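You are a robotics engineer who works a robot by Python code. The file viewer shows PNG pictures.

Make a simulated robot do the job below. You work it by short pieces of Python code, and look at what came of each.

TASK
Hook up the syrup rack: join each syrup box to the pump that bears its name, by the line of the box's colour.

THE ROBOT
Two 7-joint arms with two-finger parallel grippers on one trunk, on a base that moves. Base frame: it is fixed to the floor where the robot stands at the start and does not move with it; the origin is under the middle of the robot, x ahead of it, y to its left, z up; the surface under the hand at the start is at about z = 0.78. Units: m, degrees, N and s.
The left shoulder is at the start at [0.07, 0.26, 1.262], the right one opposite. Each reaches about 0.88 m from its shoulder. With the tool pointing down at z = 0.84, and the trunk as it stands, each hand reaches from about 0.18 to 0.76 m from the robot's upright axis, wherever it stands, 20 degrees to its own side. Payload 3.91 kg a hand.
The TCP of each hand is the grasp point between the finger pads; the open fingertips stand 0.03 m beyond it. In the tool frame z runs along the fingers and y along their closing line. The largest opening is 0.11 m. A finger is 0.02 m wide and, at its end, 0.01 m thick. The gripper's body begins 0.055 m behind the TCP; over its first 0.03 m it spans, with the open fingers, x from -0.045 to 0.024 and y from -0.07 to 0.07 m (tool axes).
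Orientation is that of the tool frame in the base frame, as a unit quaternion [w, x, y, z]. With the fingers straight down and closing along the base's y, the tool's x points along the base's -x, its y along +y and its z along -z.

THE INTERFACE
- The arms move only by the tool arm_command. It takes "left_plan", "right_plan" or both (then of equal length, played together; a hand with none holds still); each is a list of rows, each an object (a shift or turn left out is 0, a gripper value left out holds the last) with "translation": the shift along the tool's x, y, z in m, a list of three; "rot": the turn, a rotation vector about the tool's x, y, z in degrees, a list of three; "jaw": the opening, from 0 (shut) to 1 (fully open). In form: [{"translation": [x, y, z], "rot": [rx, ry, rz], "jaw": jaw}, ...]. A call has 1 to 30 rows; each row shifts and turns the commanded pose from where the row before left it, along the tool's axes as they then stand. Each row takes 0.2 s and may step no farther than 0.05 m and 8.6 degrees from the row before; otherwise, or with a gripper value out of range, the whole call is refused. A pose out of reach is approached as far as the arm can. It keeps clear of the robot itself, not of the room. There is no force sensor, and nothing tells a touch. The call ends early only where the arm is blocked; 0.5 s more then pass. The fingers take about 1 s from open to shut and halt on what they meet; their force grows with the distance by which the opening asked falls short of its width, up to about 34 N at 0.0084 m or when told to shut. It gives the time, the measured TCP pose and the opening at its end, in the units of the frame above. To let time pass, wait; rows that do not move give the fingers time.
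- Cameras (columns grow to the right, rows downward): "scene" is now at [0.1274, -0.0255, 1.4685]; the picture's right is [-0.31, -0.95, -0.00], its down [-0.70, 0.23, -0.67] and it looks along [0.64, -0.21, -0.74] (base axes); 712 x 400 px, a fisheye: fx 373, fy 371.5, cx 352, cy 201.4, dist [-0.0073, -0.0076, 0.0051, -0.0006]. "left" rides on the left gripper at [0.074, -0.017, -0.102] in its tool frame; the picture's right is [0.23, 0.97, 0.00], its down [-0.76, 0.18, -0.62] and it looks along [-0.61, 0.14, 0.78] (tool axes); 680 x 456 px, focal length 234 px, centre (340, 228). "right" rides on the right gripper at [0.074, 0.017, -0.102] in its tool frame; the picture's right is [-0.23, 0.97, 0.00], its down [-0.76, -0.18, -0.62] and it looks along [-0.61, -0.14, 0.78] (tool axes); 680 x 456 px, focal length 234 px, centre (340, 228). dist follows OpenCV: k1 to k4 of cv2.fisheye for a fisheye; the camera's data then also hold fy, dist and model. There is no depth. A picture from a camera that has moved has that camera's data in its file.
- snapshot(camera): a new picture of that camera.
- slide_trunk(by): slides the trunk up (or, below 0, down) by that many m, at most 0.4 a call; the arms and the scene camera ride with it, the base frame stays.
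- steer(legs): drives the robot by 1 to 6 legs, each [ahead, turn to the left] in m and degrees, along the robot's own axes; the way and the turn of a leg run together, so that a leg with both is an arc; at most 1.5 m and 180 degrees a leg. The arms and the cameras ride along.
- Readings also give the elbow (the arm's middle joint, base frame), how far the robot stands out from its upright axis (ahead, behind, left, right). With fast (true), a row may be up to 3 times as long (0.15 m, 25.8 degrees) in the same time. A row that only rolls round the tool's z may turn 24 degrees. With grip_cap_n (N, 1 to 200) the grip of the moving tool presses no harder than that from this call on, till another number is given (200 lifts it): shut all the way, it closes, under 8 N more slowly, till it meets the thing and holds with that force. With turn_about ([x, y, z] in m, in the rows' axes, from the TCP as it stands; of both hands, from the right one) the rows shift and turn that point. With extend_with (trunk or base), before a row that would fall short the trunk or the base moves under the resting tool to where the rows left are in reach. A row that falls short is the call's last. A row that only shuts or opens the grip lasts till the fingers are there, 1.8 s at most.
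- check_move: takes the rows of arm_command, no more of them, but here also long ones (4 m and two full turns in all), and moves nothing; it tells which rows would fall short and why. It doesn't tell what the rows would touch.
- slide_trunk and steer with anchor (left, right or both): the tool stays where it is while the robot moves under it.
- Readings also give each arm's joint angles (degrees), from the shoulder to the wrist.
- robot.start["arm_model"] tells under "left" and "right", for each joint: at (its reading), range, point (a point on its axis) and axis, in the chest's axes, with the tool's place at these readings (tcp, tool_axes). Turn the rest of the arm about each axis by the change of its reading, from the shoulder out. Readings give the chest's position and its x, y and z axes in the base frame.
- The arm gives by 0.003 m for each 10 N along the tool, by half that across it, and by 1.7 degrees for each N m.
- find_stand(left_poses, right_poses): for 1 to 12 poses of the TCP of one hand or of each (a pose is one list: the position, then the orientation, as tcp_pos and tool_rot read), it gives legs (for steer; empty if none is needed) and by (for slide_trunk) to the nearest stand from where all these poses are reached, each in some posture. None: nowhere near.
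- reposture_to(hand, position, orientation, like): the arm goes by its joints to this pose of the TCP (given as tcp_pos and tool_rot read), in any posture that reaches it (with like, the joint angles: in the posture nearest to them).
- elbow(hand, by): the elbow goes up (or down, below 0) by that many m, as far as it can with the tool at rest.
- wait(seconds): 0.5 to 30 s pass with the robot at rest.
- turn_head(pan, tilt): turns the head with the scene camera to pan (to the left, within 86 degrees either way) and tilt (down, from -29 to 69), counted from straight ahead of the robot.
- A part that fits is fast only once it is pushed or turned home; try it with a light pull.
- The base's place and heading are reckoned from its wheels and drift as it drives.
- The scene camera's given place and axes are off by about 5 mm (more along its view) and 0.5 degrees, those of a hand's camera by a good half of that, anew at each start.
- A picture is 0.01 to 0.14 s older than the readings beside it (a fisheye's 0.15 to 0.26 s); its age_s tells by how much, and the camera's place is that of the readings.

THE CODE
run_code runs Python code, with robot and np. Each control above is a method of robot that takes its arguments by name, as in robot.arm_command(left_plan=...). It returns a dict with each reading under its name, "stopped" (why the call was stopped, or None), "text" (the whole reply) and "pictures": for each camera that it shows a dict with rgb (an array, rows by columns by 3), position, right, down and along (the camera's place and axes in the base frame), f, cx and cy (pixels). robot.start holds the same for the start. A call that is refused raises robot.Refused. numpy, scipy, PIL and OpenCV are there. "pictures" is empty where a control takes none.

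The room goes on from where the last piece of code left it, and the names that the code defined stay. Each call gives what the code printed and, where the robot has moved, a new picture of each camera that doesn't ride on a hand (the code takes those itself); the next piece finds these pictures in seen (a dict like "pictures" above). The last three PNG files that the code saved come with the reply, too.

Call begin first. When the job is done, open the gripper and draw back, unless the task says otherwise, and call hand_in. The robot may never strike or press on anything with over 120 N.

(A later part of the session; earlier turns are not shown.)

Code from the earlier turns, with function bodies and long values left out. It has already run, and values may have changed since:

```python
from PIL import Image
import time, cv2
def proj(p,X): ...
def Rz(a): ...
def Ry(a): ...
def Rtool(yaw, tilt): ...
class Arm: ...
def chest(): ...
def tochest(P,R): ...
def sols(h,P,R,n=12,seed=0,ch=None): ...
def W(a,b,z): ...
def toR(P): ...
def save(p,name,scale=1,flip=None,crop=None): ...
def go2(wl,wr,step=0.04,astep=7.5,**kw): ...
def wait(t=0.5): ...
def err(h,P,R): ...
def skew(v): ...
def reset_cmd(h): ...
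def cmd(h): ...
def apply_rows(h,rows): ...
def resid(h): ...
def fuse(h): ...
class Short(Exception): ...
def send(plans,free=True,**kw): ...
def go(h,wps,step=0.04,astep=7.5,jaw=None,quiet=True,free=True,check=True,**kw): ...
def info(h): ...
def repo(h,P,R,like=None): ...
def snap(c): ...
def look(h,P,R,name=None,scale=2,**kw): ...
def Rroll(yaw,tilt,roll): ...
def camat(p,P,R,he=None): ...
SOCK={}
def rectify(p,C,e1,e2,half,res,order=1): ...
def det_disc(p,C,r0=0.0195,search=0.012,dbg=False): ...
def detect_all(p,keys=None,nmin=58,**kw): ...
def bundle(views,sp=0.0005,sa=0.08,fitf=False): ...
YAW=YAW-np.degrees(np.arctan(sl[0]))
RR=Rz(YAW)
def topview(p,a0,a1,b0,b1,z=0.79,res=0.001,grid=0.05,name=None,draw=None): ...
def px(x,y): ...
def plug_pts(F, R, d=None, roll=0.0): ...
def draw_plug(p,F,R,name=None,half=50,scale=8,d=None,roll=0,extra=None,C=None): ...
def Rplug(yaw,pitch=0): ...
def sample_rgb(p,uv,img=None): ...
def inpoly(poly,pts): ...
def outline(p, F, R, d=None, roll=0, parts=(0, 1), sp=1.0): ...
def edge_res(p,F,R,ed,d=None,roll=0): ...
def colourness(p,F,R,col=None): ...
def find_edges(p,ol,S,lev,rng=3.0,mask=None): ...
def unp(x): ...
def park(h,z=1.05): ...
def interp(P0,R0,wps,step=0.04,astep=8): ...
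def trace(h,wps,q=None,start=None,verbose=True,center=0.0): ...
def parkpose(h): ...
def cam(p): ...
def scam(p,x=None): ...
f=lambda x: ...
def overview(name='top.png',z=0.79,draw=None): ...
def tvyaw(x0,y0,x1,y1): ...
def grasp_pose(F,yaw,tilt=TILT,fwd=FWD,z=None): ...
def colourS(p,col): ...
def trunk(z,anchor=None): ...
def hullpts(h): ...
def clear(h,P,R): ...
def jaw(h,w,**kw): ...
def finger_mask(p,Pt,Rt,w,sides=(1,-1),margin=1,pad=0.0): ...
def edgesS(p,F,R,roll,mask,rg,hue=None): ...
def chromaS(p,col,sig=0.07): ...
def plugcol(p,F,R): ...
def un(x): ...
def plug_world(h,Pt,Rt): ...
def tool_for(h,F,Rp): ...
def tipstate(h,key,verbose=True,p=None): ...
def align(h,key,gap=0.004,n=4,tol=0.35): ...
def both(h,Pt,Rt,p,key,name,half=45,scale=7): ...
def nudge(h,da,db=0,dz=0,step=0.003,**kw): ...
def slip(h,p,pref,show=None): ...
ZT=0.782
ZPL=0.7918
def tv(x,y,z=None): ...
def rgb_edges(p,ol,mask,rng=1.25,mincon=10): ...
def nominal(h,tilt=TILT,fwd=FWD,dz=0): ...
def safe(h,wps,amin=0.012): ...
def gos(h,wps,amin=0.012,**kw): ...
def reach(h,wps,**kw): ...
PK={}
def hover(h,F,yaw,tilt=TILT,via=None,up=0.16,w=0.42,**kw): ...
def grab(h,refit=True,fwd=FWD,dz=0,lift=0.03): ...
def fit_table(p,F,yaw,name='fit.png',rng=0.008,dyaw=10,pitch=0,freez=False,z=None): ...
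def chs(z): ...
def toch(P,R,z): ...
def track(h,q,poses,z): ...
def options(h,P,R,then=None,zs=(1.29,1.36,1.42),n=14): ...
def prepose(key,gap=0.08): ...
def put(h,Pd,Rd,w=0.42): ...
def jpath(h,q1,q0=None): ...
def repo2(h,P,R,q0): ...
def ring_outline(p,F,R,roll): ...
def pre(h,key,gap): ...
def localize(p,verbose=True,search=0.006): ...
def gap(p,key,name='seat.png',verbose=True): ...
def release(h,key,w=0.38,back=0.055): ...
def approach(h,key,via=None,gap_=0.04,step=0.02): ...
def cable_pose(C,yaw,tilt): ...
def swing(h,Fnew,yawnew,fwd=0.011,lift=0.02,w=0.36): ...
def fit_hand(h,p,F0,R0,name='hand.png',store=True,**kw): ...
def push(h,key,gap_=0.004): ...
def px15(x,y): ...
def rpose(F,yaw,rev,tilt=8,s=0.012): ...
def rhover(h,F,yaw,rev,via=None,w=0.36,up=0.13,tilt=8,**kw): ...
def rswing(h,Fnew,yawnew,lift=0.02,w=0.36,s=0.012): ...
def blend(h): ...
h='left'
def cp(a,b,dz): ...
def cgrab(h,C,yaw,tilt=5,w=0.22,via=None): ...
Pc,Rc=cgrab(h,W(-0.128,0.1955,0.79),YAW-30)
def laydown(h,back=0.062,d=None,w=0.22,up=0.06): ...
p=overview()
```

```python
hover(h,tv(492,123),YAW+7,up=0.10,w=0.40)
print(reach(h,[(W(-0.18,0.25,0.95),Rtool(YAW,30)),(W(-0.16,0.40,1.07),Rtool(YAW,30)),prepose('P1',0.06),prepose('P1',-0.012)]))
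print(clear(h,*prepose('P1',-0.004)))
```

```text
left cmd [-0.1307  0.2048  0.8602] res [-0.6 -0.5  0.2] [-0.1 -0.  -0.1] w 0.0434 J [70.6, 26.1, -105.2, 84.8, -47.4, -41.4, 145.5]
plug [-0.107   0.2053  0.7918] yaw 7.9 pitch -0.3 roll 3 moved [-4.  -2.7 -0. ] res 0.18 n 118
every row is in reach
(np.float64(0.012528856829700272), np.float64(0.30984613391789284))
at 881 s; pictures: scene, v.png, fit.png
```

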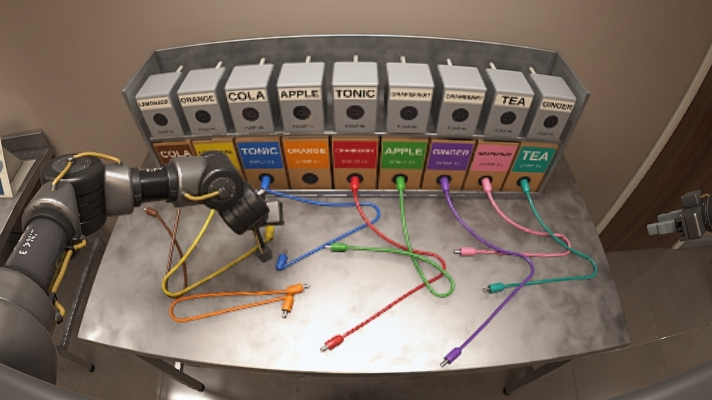

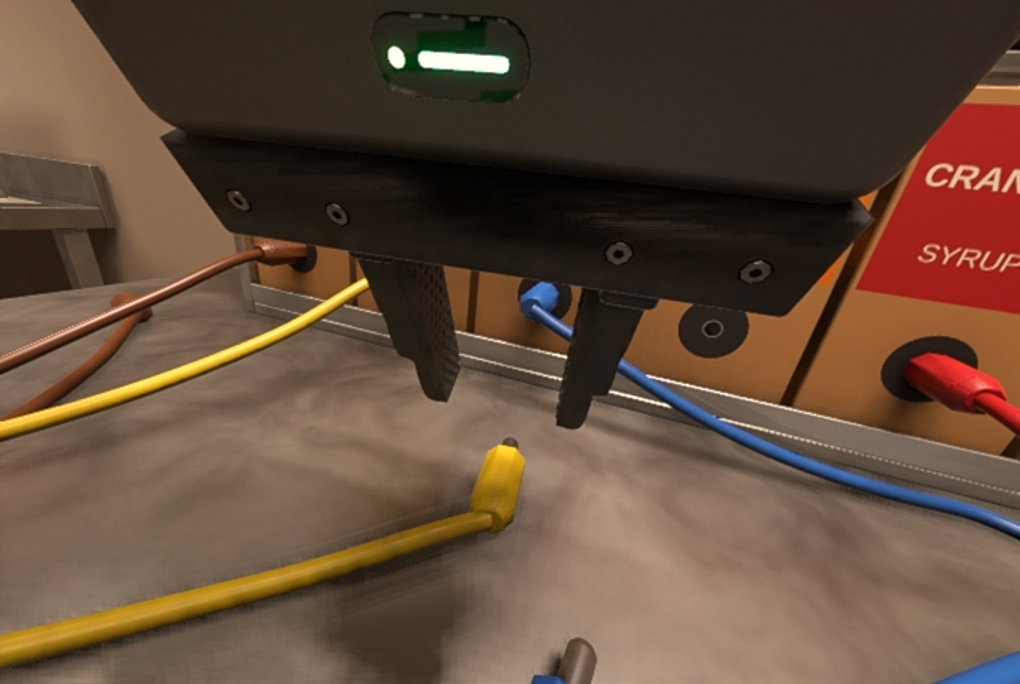

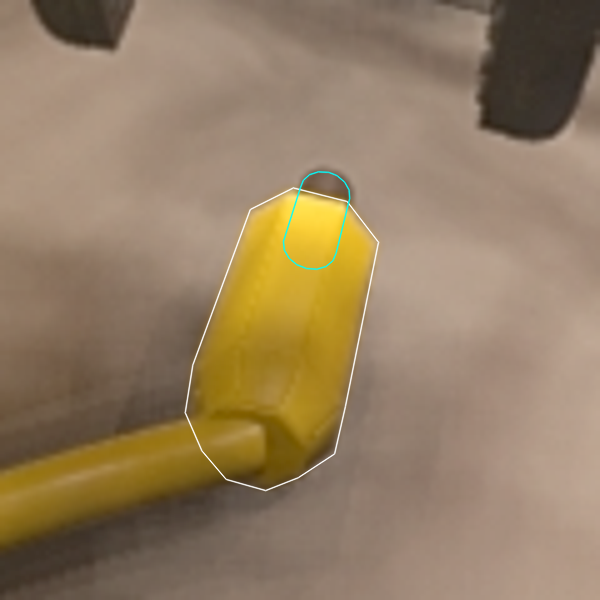

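```python
p=grab(h)
approach(h,'P1',via=[(W(-0.15,0.22,0.95),Rtool(YAW,30)),(W(-0.14,0.33,1.07),Rtool(YAW,30))])
localize(PK[h]['p2']);
```

```text
plug [-0.1049  0.2062  0.7918] yaw 8.0 pitch 0.1 roll -1 moved [ 2.2  0.9 -0. ] res 0.18 n 107
left cmd [-0.1326  0.2022  0.8151] res [ 0.  -0.   0.4] [ 0.1 -0.   0.3] w 0.0434 J [66.7, 23.3, -108.0, 78.1, -40.4, -40.8, 142.4]
width 0.0182
inhand init [-2.5 -3. ] final [ 0.2  0.7 -1.2  0.4  0.   0.5] tip [ 0.2  0.8 -1.2] n 71 37 res 0.44
left cmd [-0.0833  0.4392  1.0806] res [-1.5 -1.3 -0.8] [-0.   0.1 -0.1] w 0.0182 J [93.9, 53.4, -98.4, 84.6, -60.0, -11.1, 118.0]
{'c': 0.14, 'du': -0.75, 'dv': -0.125, 'mm': -0.1}
inhand init [-2.  -1.5] final [-0.2  0.3 -0.9 -0.6  0.8 -0.1] tip [-0.2  0.2 -0.7] n 74 38 res 0.50
P1 tip mm [-42.2  -1.    0.3] yaw -0.1 pitch -0.0 true-cmd [-1.8 -0.6  0.5] read-cmd [-1.5 -1.3 -0.8] ['B1', 'B2', 'B3', 'P2', 'P3'] w 0.0182
inhand init [-2.5 -3. ] final [ 0.2  0.7 -1.2  0.4  0.   0.5] tip [ 0.2  0.8 -1.2] n 71 37 res 0.44
every row is in reach
loc {'B1': (57, 19.59), 'B2': (54, 19.61), 'B3': (54, 19.63), 'P2': (72, 18.32), 'P3': (72, 18.36)} true-cmd [-1.8 -0.6  0.5] [-0.03  0.04 -0.06] res 0.23
at 892 s; pictures: scene, v.png, hand.png
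```

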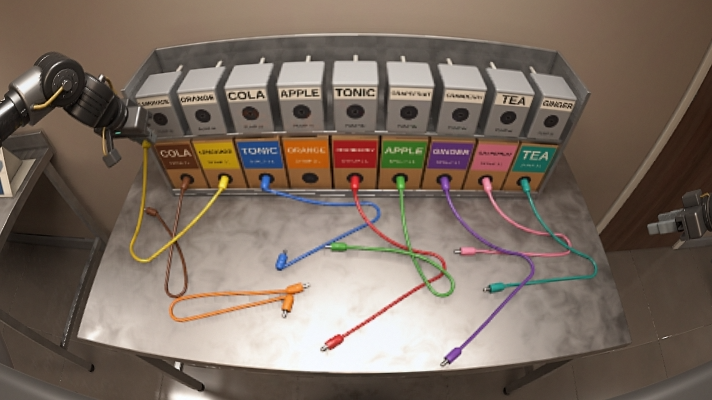

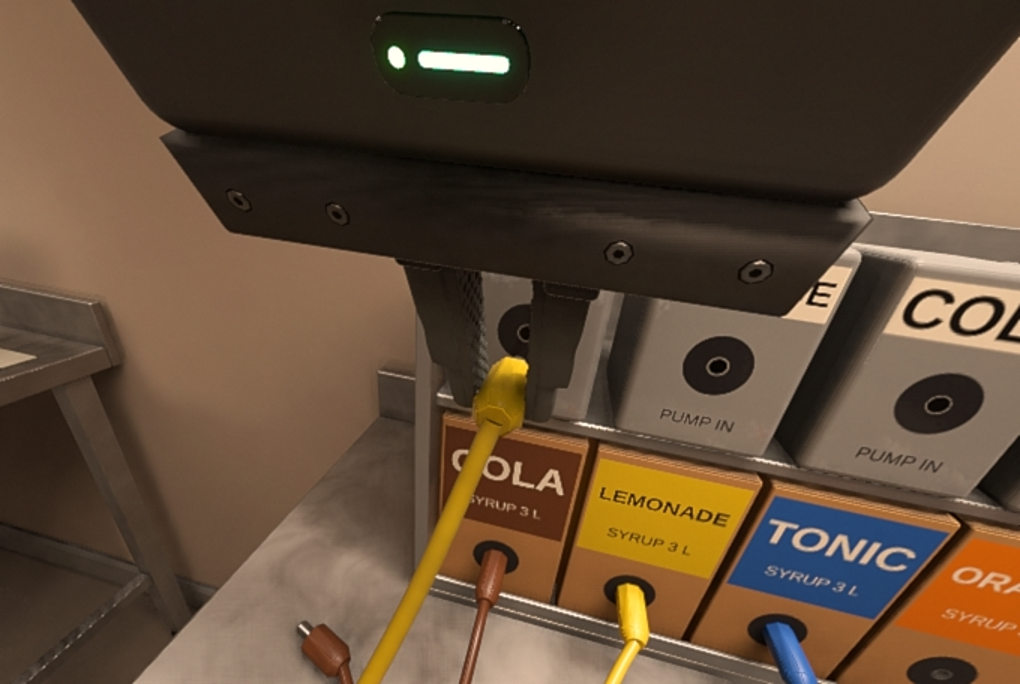

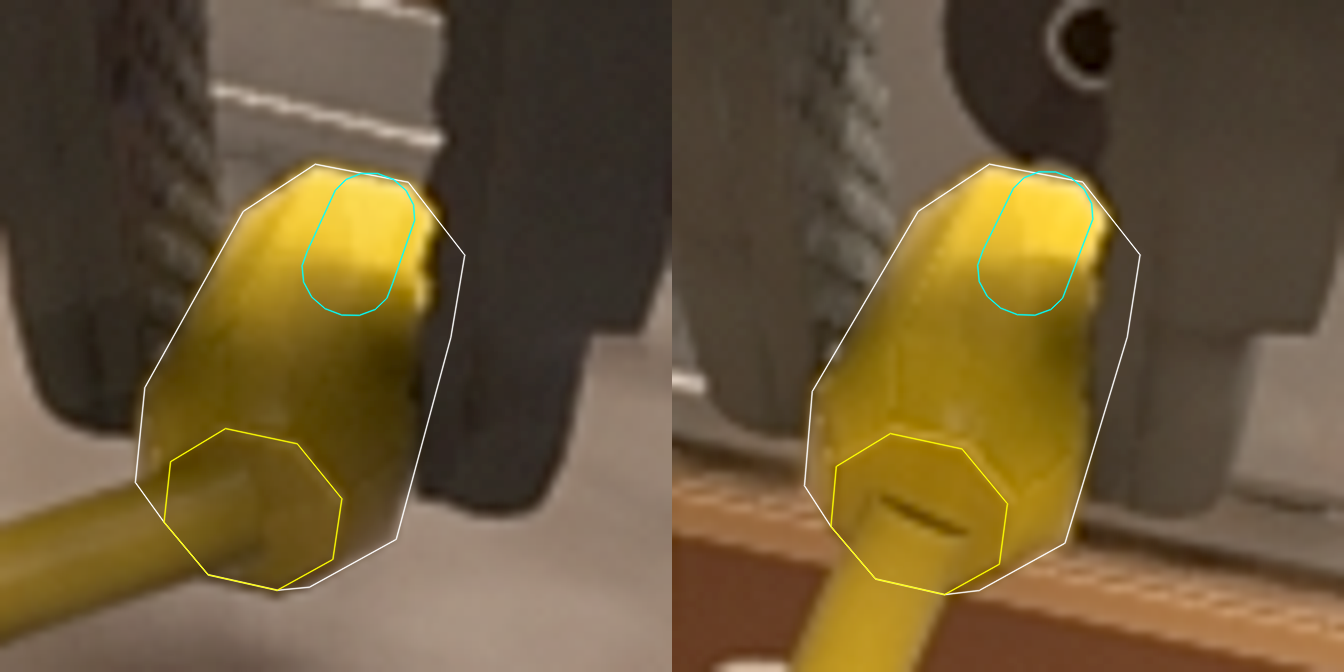

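```python
def sockview(h,key,p=None,name='sock.png'):
    p=p or snap(h); Pt,Rt,det=localize(p,False); c_=camat(p,Pt,Rt); uv=proj(c_,SOCK[key][None])[0]; half=30; s=10
    x0,y0=int(uv[0])-half,int(uv[1])-half; im=cv2.resize(p['rgb'][y0:y0+2*half,x0:x0+2*half],None,fx=s,fy=s,interpolation=cv2.INTER_CUBIC)
    th=np.linspace(0,2*np.pi,24,endpoint=False)
    for r in (0.0047,0.0183):
        X=SOCK[key]+(RR@np.stack([0*th,r*np.cos(th),r*np.sin(th)])).T
        for u in proj(c_,X): cv2.circle(im,(int((u[0]-x0+.5)*s),int((u[1]-y0+.5)*s)),2,(0,255,0),-1)
    Image.fromarray(im).rotate(180).save(name)
sockview(h,'P1',PK[h]['p2'])
```

```text
at 892 s; pictures: sock.png
```

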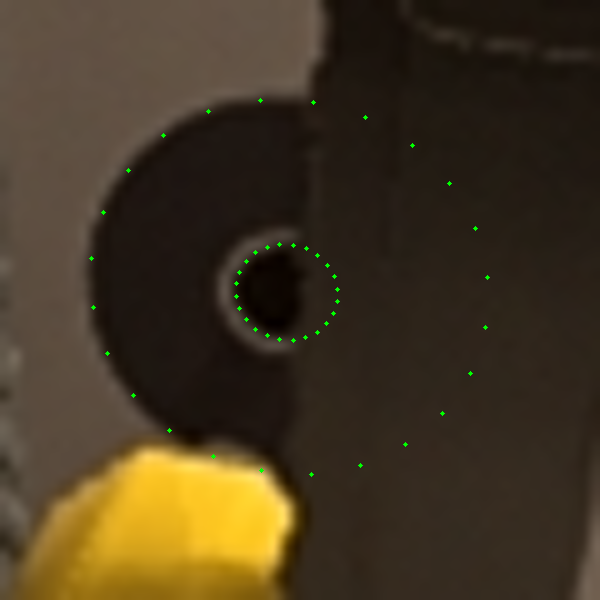

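```python
blend(h); ok=push(h,'P1'); print(ok)
if ok:
    p=release(h,'P1'); save(p,'v.png',1.5,True)
```

```text
inhand init [-2.5 -3. ] final [ 0.2  0.7 -1.2  0.4  0.   0.5] tip [ 0.2  0.8 -1.2] n 71 37 res 0.44
inhand init [-2.  -1.5] final [-0.2  0.3 -0.9 -0.6  0.8 -0.1] tip [-0.2  0.2 -0.7] n 74 38 res 0.50
P1 tip mm [-5.4 -0.9  1.1] yaw -0.1 pitch 0.1 true-cmd [-1.  -0.8  1. ] read-cmd [-0.9 -0.8  1.8] ['B1', 'B2', 'P2'] w 0.0182
P1 tip mm [-3.   0.  -0.4] yaw -0.1 pitch 0.1 true-cmd [ 0.1 -0.7  0.6] read-cmd [ 0.7 -1.9  0.5] ['B1', 'B2', 'P2'] w 0.0182
   cmd 4.5 tip [3.9 0.1 0.7] lag 0.6 read -0.4 slip 0.0 0.97 ['B1', 'B2', 'P2']
   cmd 12.0 tip [8.9 0.3 0.8] lag 3.1 read 3.0 slip 0.0 0.84 ['B1', 'P2']
   cmd 20.5 tip [14.3  0.5  0.7] lag 6.2 read 5.1 slip 0.1 0.89 ['B1', 'P2']
   cmd 22.2 tip [14.4  0.5  0.6] lag 7.8 read 6.8 slip 0.1 0.87 ['B1', 'P2']
   cmd 12.2 tip [15.2  0.1  0.6] lag -3.0 read -2.1 slip 0.0 0.89 ['B1', 'P2']
HOME at 14.4; after light pull 15.2
True
P1 gap -0.6 mm [ 0.1  0.  -0.3 -0.8  1. ] n 121 ['B1', 'P1', 'P2', 'P3']
at 906 s; pictures: scene, seat.png, v.png
```

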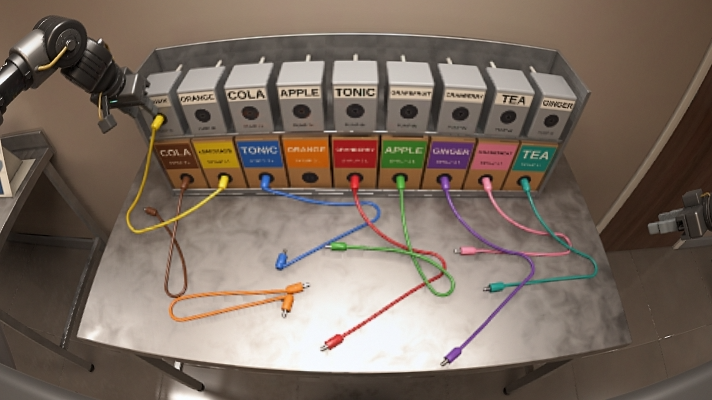

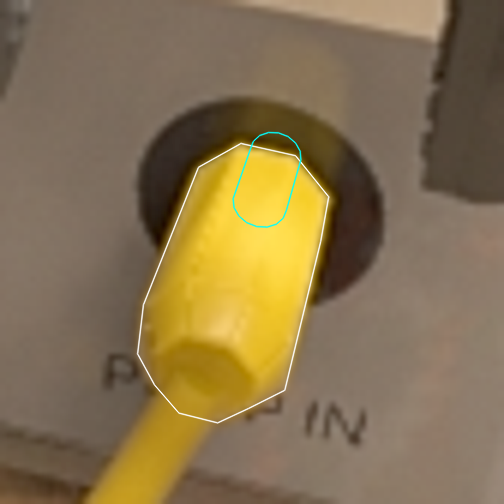

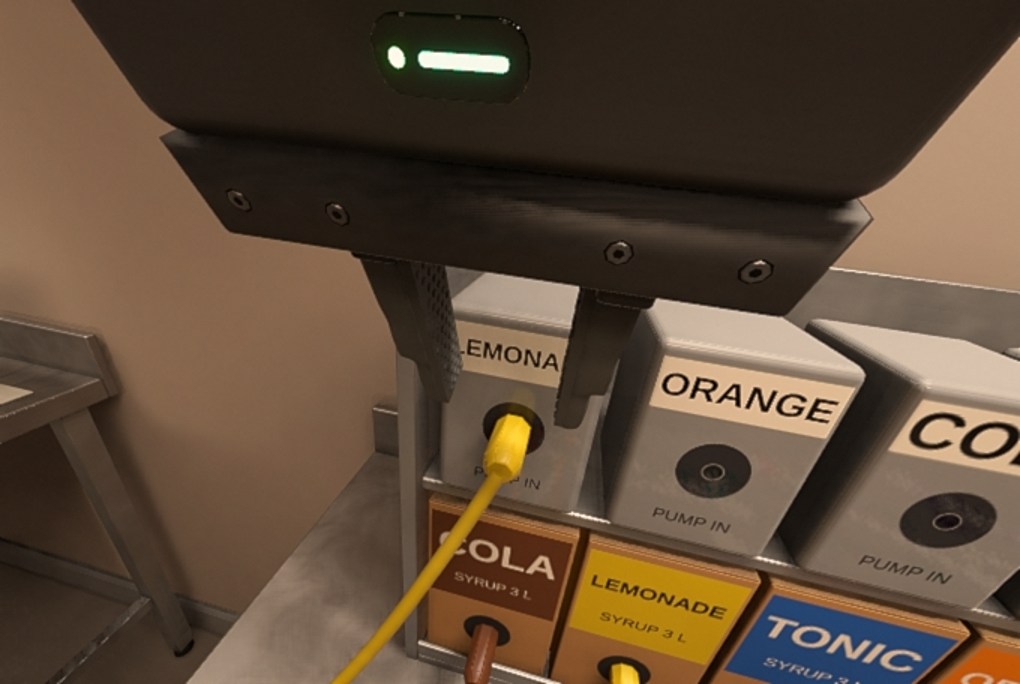

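```python
gos(h,[(W(-0.2,0.40,1.17),Rtool(YAW-10,30)),(W(-0.28,0.22,1.10),Rtool(YAW-50,20)),(W(-0.29,0.16,0.92),Rtool(YAW-70,5))],jaw=1.0); wait(); info(h)
p=snap(h); save(p,'v.png',1.5,True); topview(cam(p),-0.38,-0.16,0.02,0.30,res=0.0003,grid=0.02,name='tl.png',z=0.792);
```

```text
left cmd [-0.2904  0.16    0.92  ] res [-0.5 -0.4 -0.2] [0.1 0.1 0.1] w 0.1099 J [81.7, 26.5, -108.4, 109.8, -66.4, -15.3, 100.1]
at 910 s; pictures: scene, v.png, tl.png
```

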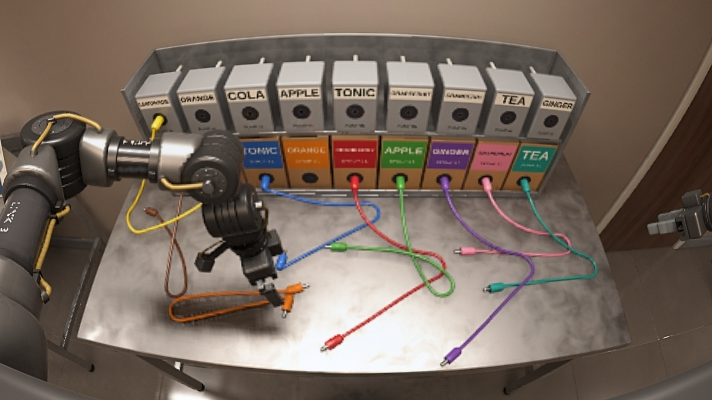

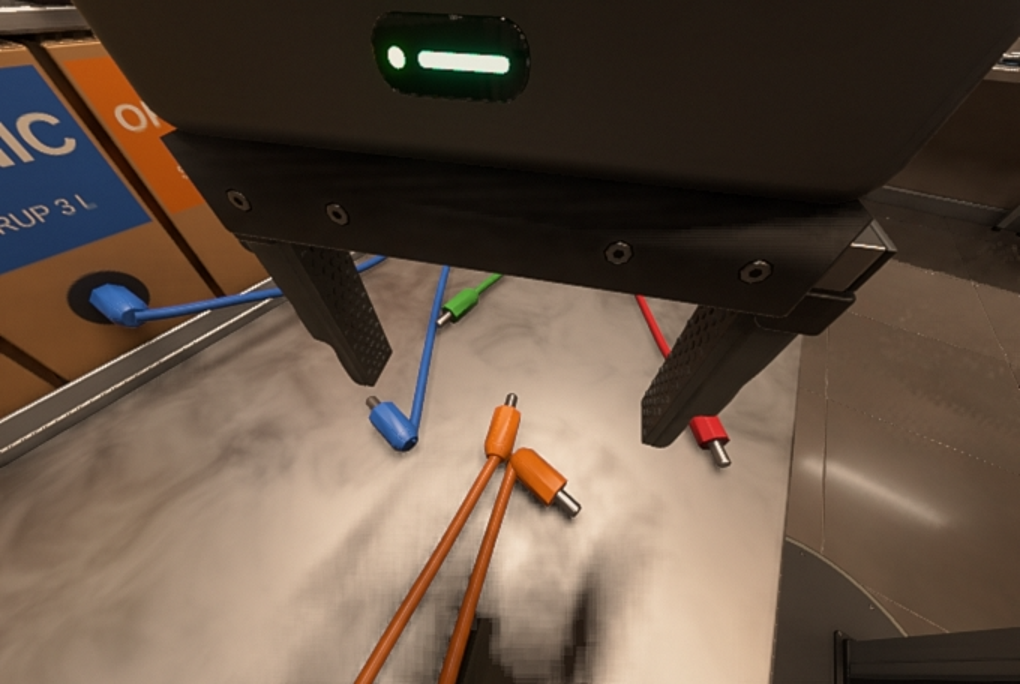

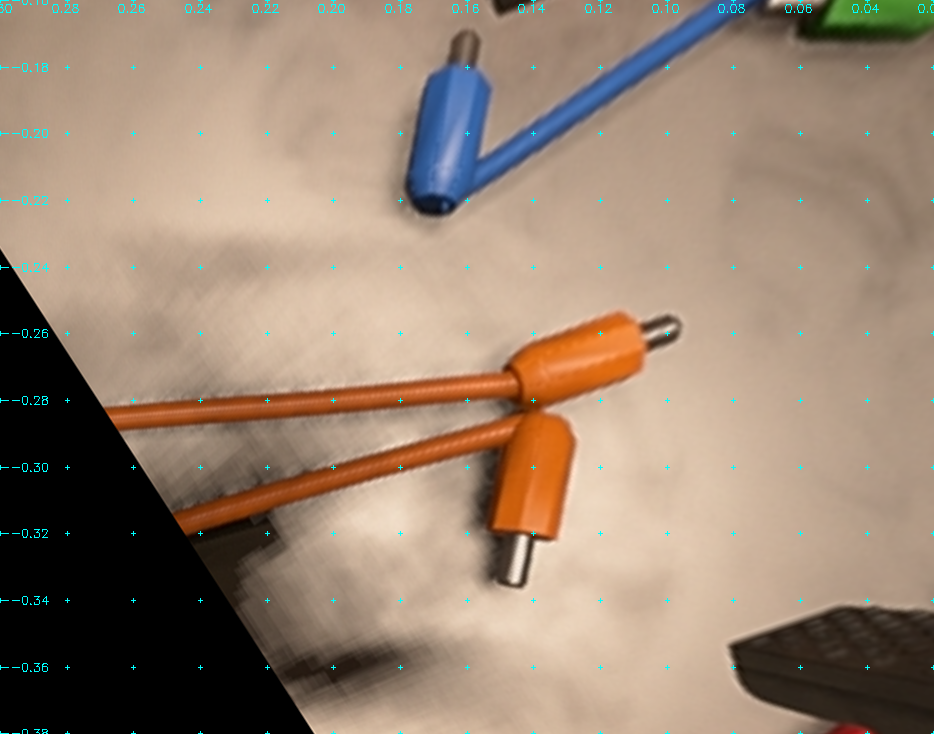

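```python
hover(h,W(-0.2635,0.114,ZPL),YAW-71,up=0,w=0.36,rng=0.004,dyaw=5)
```

```text
left cmd [-0.2726  0.1402  0.8599] res [-0.3 -0.7 -0.4] [-0.1 -0.1 -0. ] w 0.0404 J [65.2, 38.6, -103.8, 103.6, -34.0, -17.1, 68.3]
plug [-0.2639  0.1129  0.7918] yaw -70.3 pitch 0.2 roll -2 moved [-0.4 -1.1 -0. ] res 0.23 n 113
at 912 s; pictures: scene, v.png, fit.png
```

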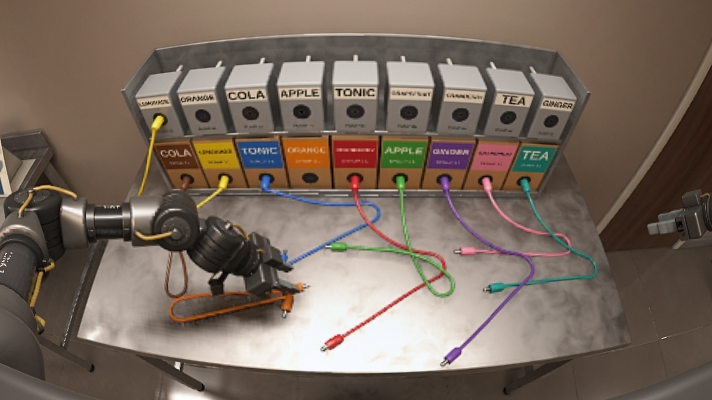

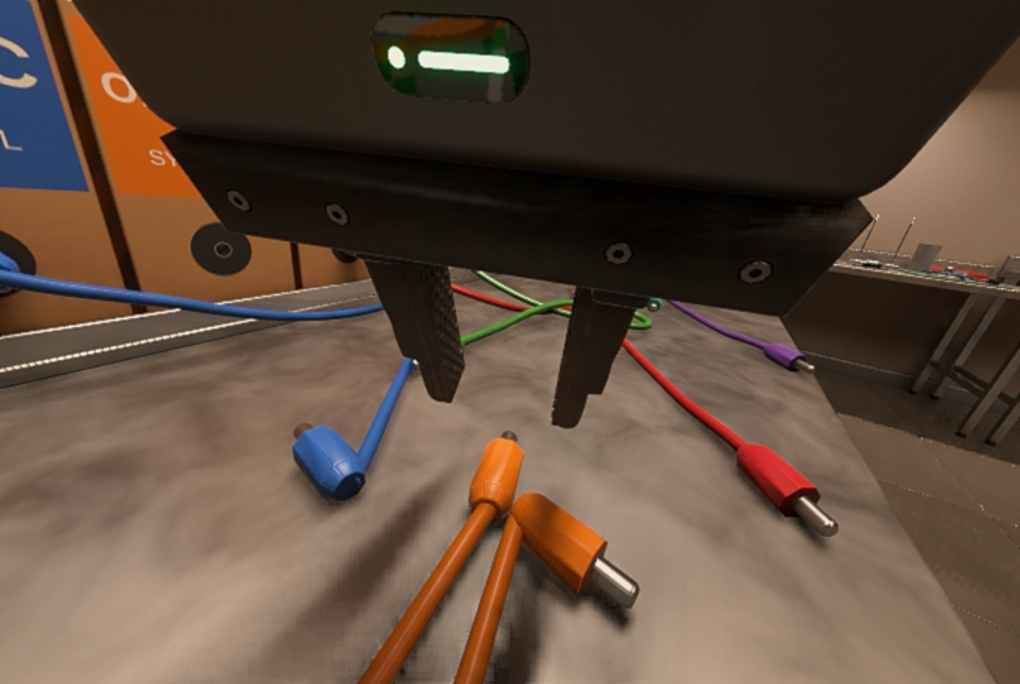

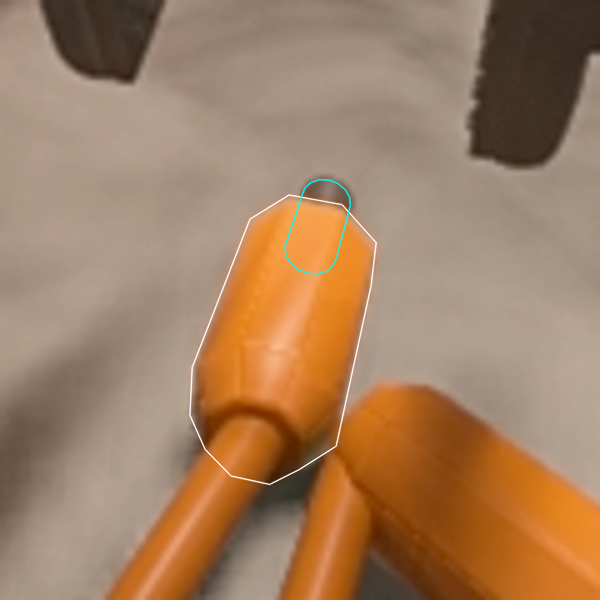

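```python
p=grab(h,fwd=0.0265)
P,R=cmd(h); save(p,'v.png',1.5,True)
```

```text
plug [-0.2636  0.1134  0.7918] yaw -70.0 pitch 0.3 roll -2 moved [ 0.3  0.5 -0. ] res 0.23 n 108
left cmd [-0.2724  0.1385  0.815 ] res [1.1 0.7 0.5] [ 0.1 -0.   0.2] w 0.0404 J [60.5, 36.0, -105.4, 96.6, -28.4, -16.6, 64.0]
width 0.0183
inhand init [ 0. -3.] final [ 0.6  0.2 -0.7 -1.2 -0.6  0.5] tip [ 0.6 -0.1 -0.8] n 77 40 res 0.43
at 918 s; pictures: scene, hand.png, v.png
```

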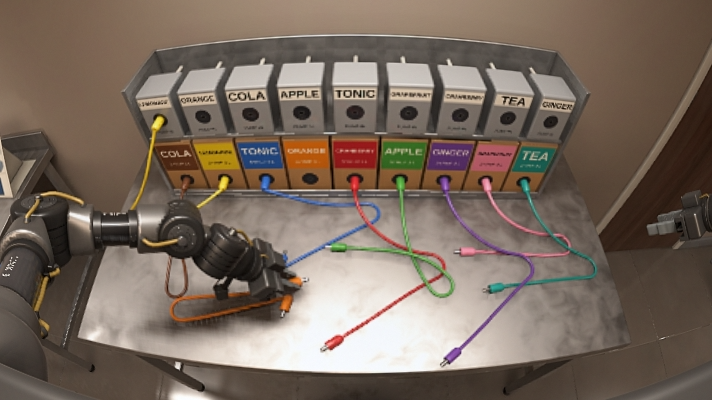

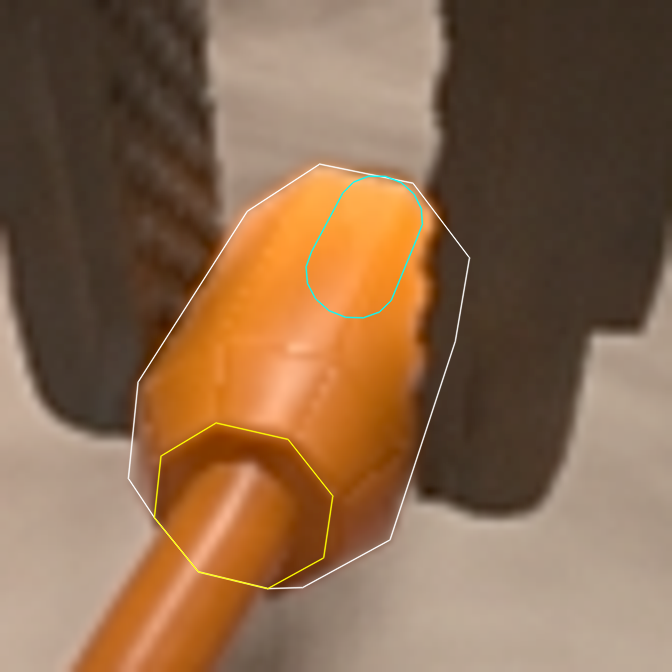

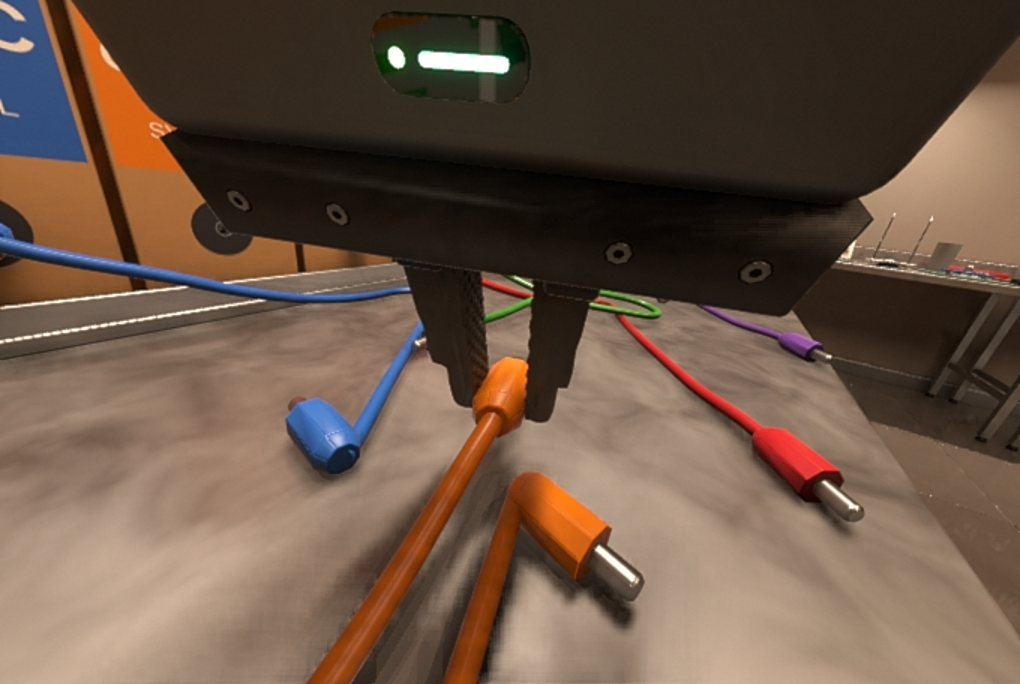

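```python
approach(h,'B4',via=[(W(-0.24,0.12,0.90),Rtool(YAW-50,30)),(W(-0.15,0.11,0.90),Rtool(YAW-10,30))])
```

```text
left cmd [-0.0822  0.1092  0.875 ] res [-0.9 -0.2  1. ] [-0.  -0.1 -0.1] w 0.0183 J [67.0, 13.1, -91.6, 67.7, -52.2, -39.6, 131.6]
{'c': 0.29, 'du': 1.5, 'dv': -0.625, 'mm': 1.0}
inhand init [0. 0.] final [ 1.7  0.6 -1.2  0.  -0.1  0.3] tip [ 1.7  0.6 -1.2] n 70 33 res 0.59
B4 tip mm [-38.7  -0.5   1. ] yaw -0.1 pitch 0.0 true-cmd [ 1.4 -0.3  0.8] read-cmd [-0.9 -0.2  1. ] ['B1', 'B2', 'B3', 'B5'] w 0.0183
inhand init [ 0. -3.] final [ 0.6  0.2 -0.7 -1.2 -0.6  0.5] tip [ 0.6 -0.1 -0.8] n 77 40 res 0.43
every row is in reach
at 922 s; pictures: scene, v.png, hand.png
```

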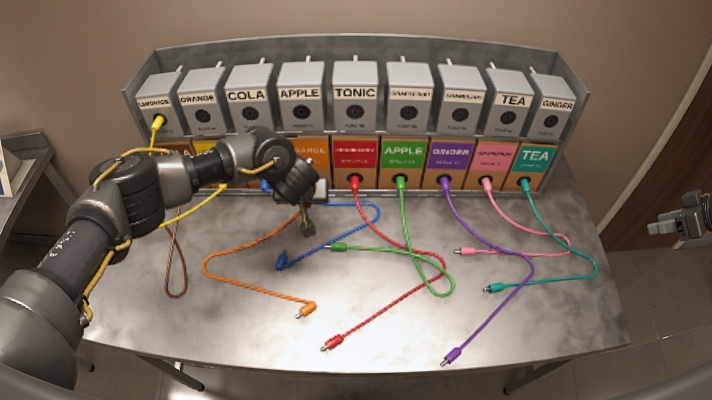

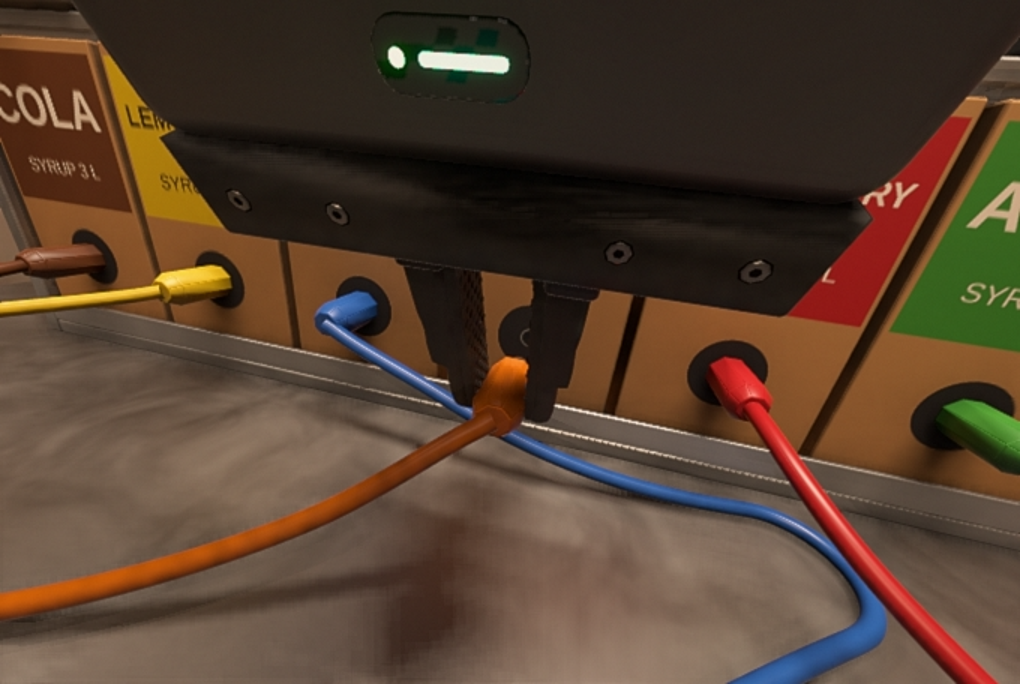

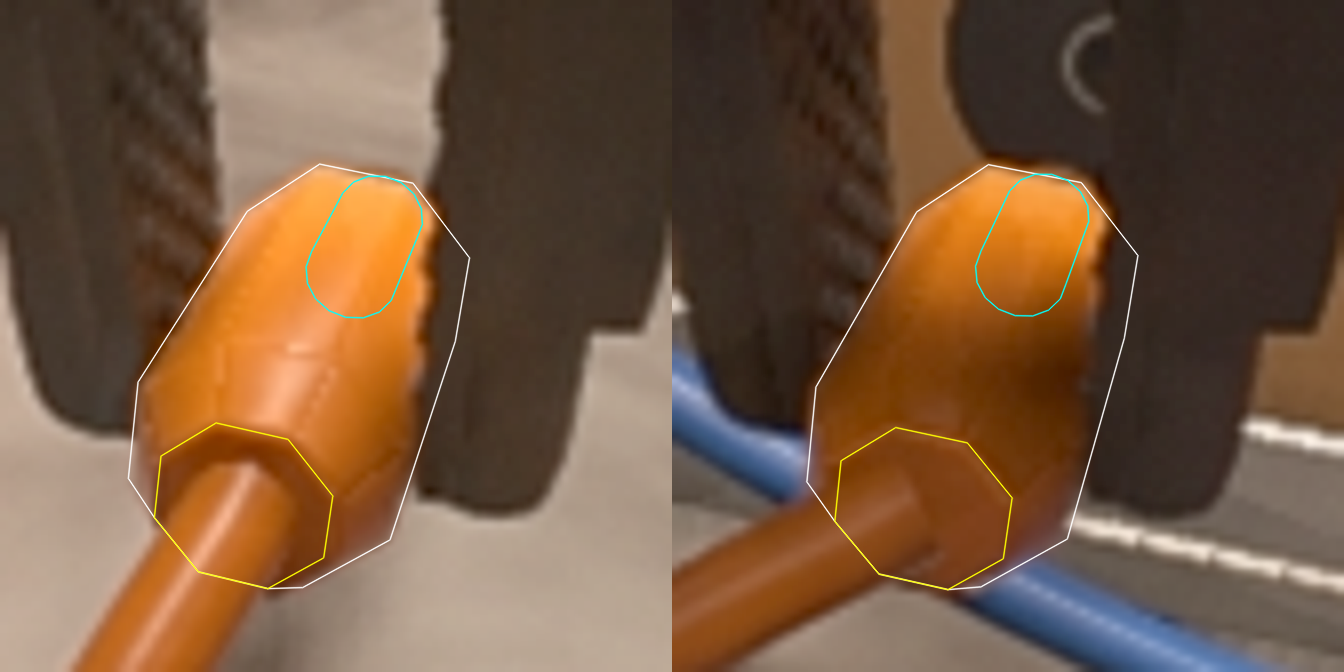

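```python
blend(h); ok=push(h,'B4'); print(ok)
if ok:
    p=release(h,'B4'); save(p,'v.png',1.5,True)
```

```text
inhand init [ 0. -3.] final [ 0.6  0.2 -0.7 -1.2 -0.6  0.5] tip [ 0.6 -0.1 -0.8] n 77 40 res 0.43
inhand init [0. 0.] final [ 1.7  0.6 -1.2  0.  -0.1  0.3] tip [ 1.7  0.6 -1.2] n 70 33 res 0.59
B4 tip mm [-2.8 -1.2  1.2] yaw -0.1 pitch 0.0 true-cmd [ 1.1 -0.9  1.1] read-cmd [ 0.7 -1.6  0.4] ['B2', 'B3', 'B5'] w 0.0183
B4 tip mm [-4.  -0.2 -1.4] yaw -0.2 pitch -0.0 true-cmd [ 1.  -0.9 -0.5] read-cmd [ 1.8 -1.2 -0.2] ['B2', 'B3', 'B5'] w 0.0183
B4 tip mm [-4.5  0.8 -0.1] yaw -0.2 pitch 0.0 true-cmd [ 0.5 -0.1 -0.4] read-cmd [ 0.4  1.4 -0.9] ['B2', 'B3', 'B5'] w 0.0183
   cmd 4.5 tip [ 4.  -0.1  0.4] lag 0.5 read 0.2 slip -0.2 0.73 ['B2', 'B3', 'B5']
   cmd 12.0 tip [ 9.2 -0.2  0.4] lag 2.8 read 1.9 slip 0.2 0.61 ['B2', 'B3', 'B5']
   cmd 20.5 tip [15.3 -0.1  0.4] lag 5.2 read 5.0 slip -0.2 0.63 ['B2', 'B3', 'B5']
   cmd 22.2 tip [15.4 -0.2  0.4] lag 6.8 read 6.6 slip -0.1 0.67 ['B2', 'B3', 'B5']
   cmd 13.2 tip [15.3 -0.1  0.4] lag -2.1 read -2.0 slip -0.4 0.59 ['B2', 'B3', 'B5']
HOME at 15.4; after light pull 15.3
True
B4 gap -1.9 mm [ 0.5 -0.   0.4 -0.  15.9] n 114 ['B1', 'B2', 'B3', 'B4', 'B5', 'B6']
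at 937 s; pictures: scene, seat.png, v.png
```

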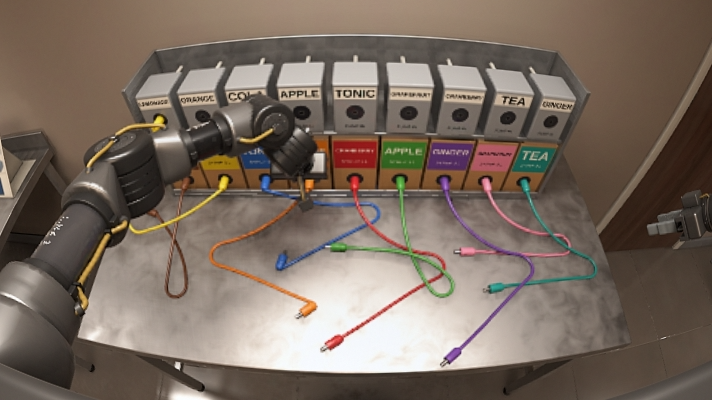

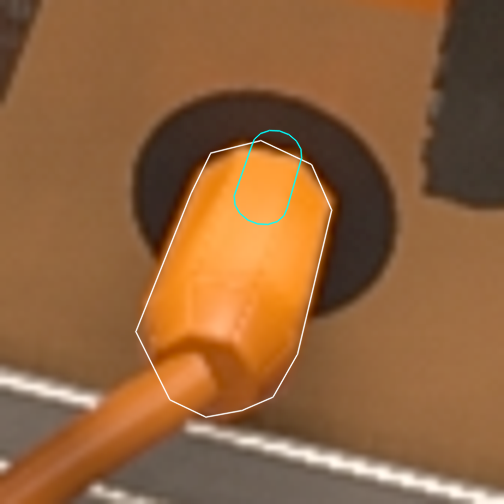

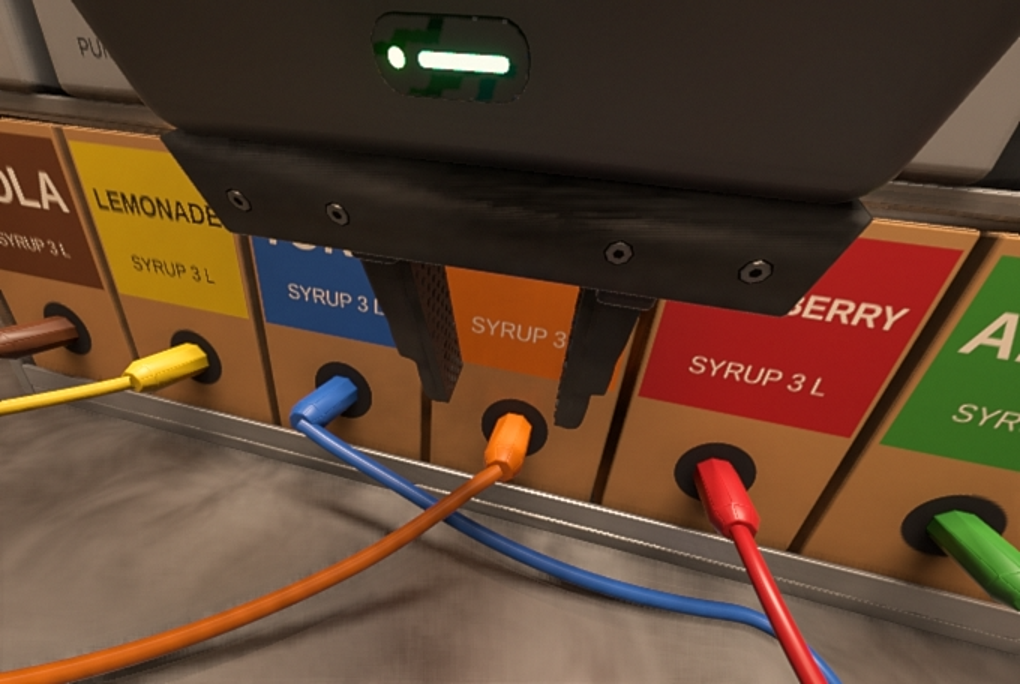

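```python
gos(h,[(W(-0.2,0.12,1.05),Rtool(YAW-20,30)),(W(-0.30,0.35,1.15),Rtool(YAW-30,30)),(W(-0.36,0.60,1.15),Rtool(YAW-25,30))]); wait(); p=overview(); save(p,'s.png',1.8); save(snap(h),'v.png',1.5,True)
```

```text
at 942 s; pictures: scene, top.png, s.png, v.png
```

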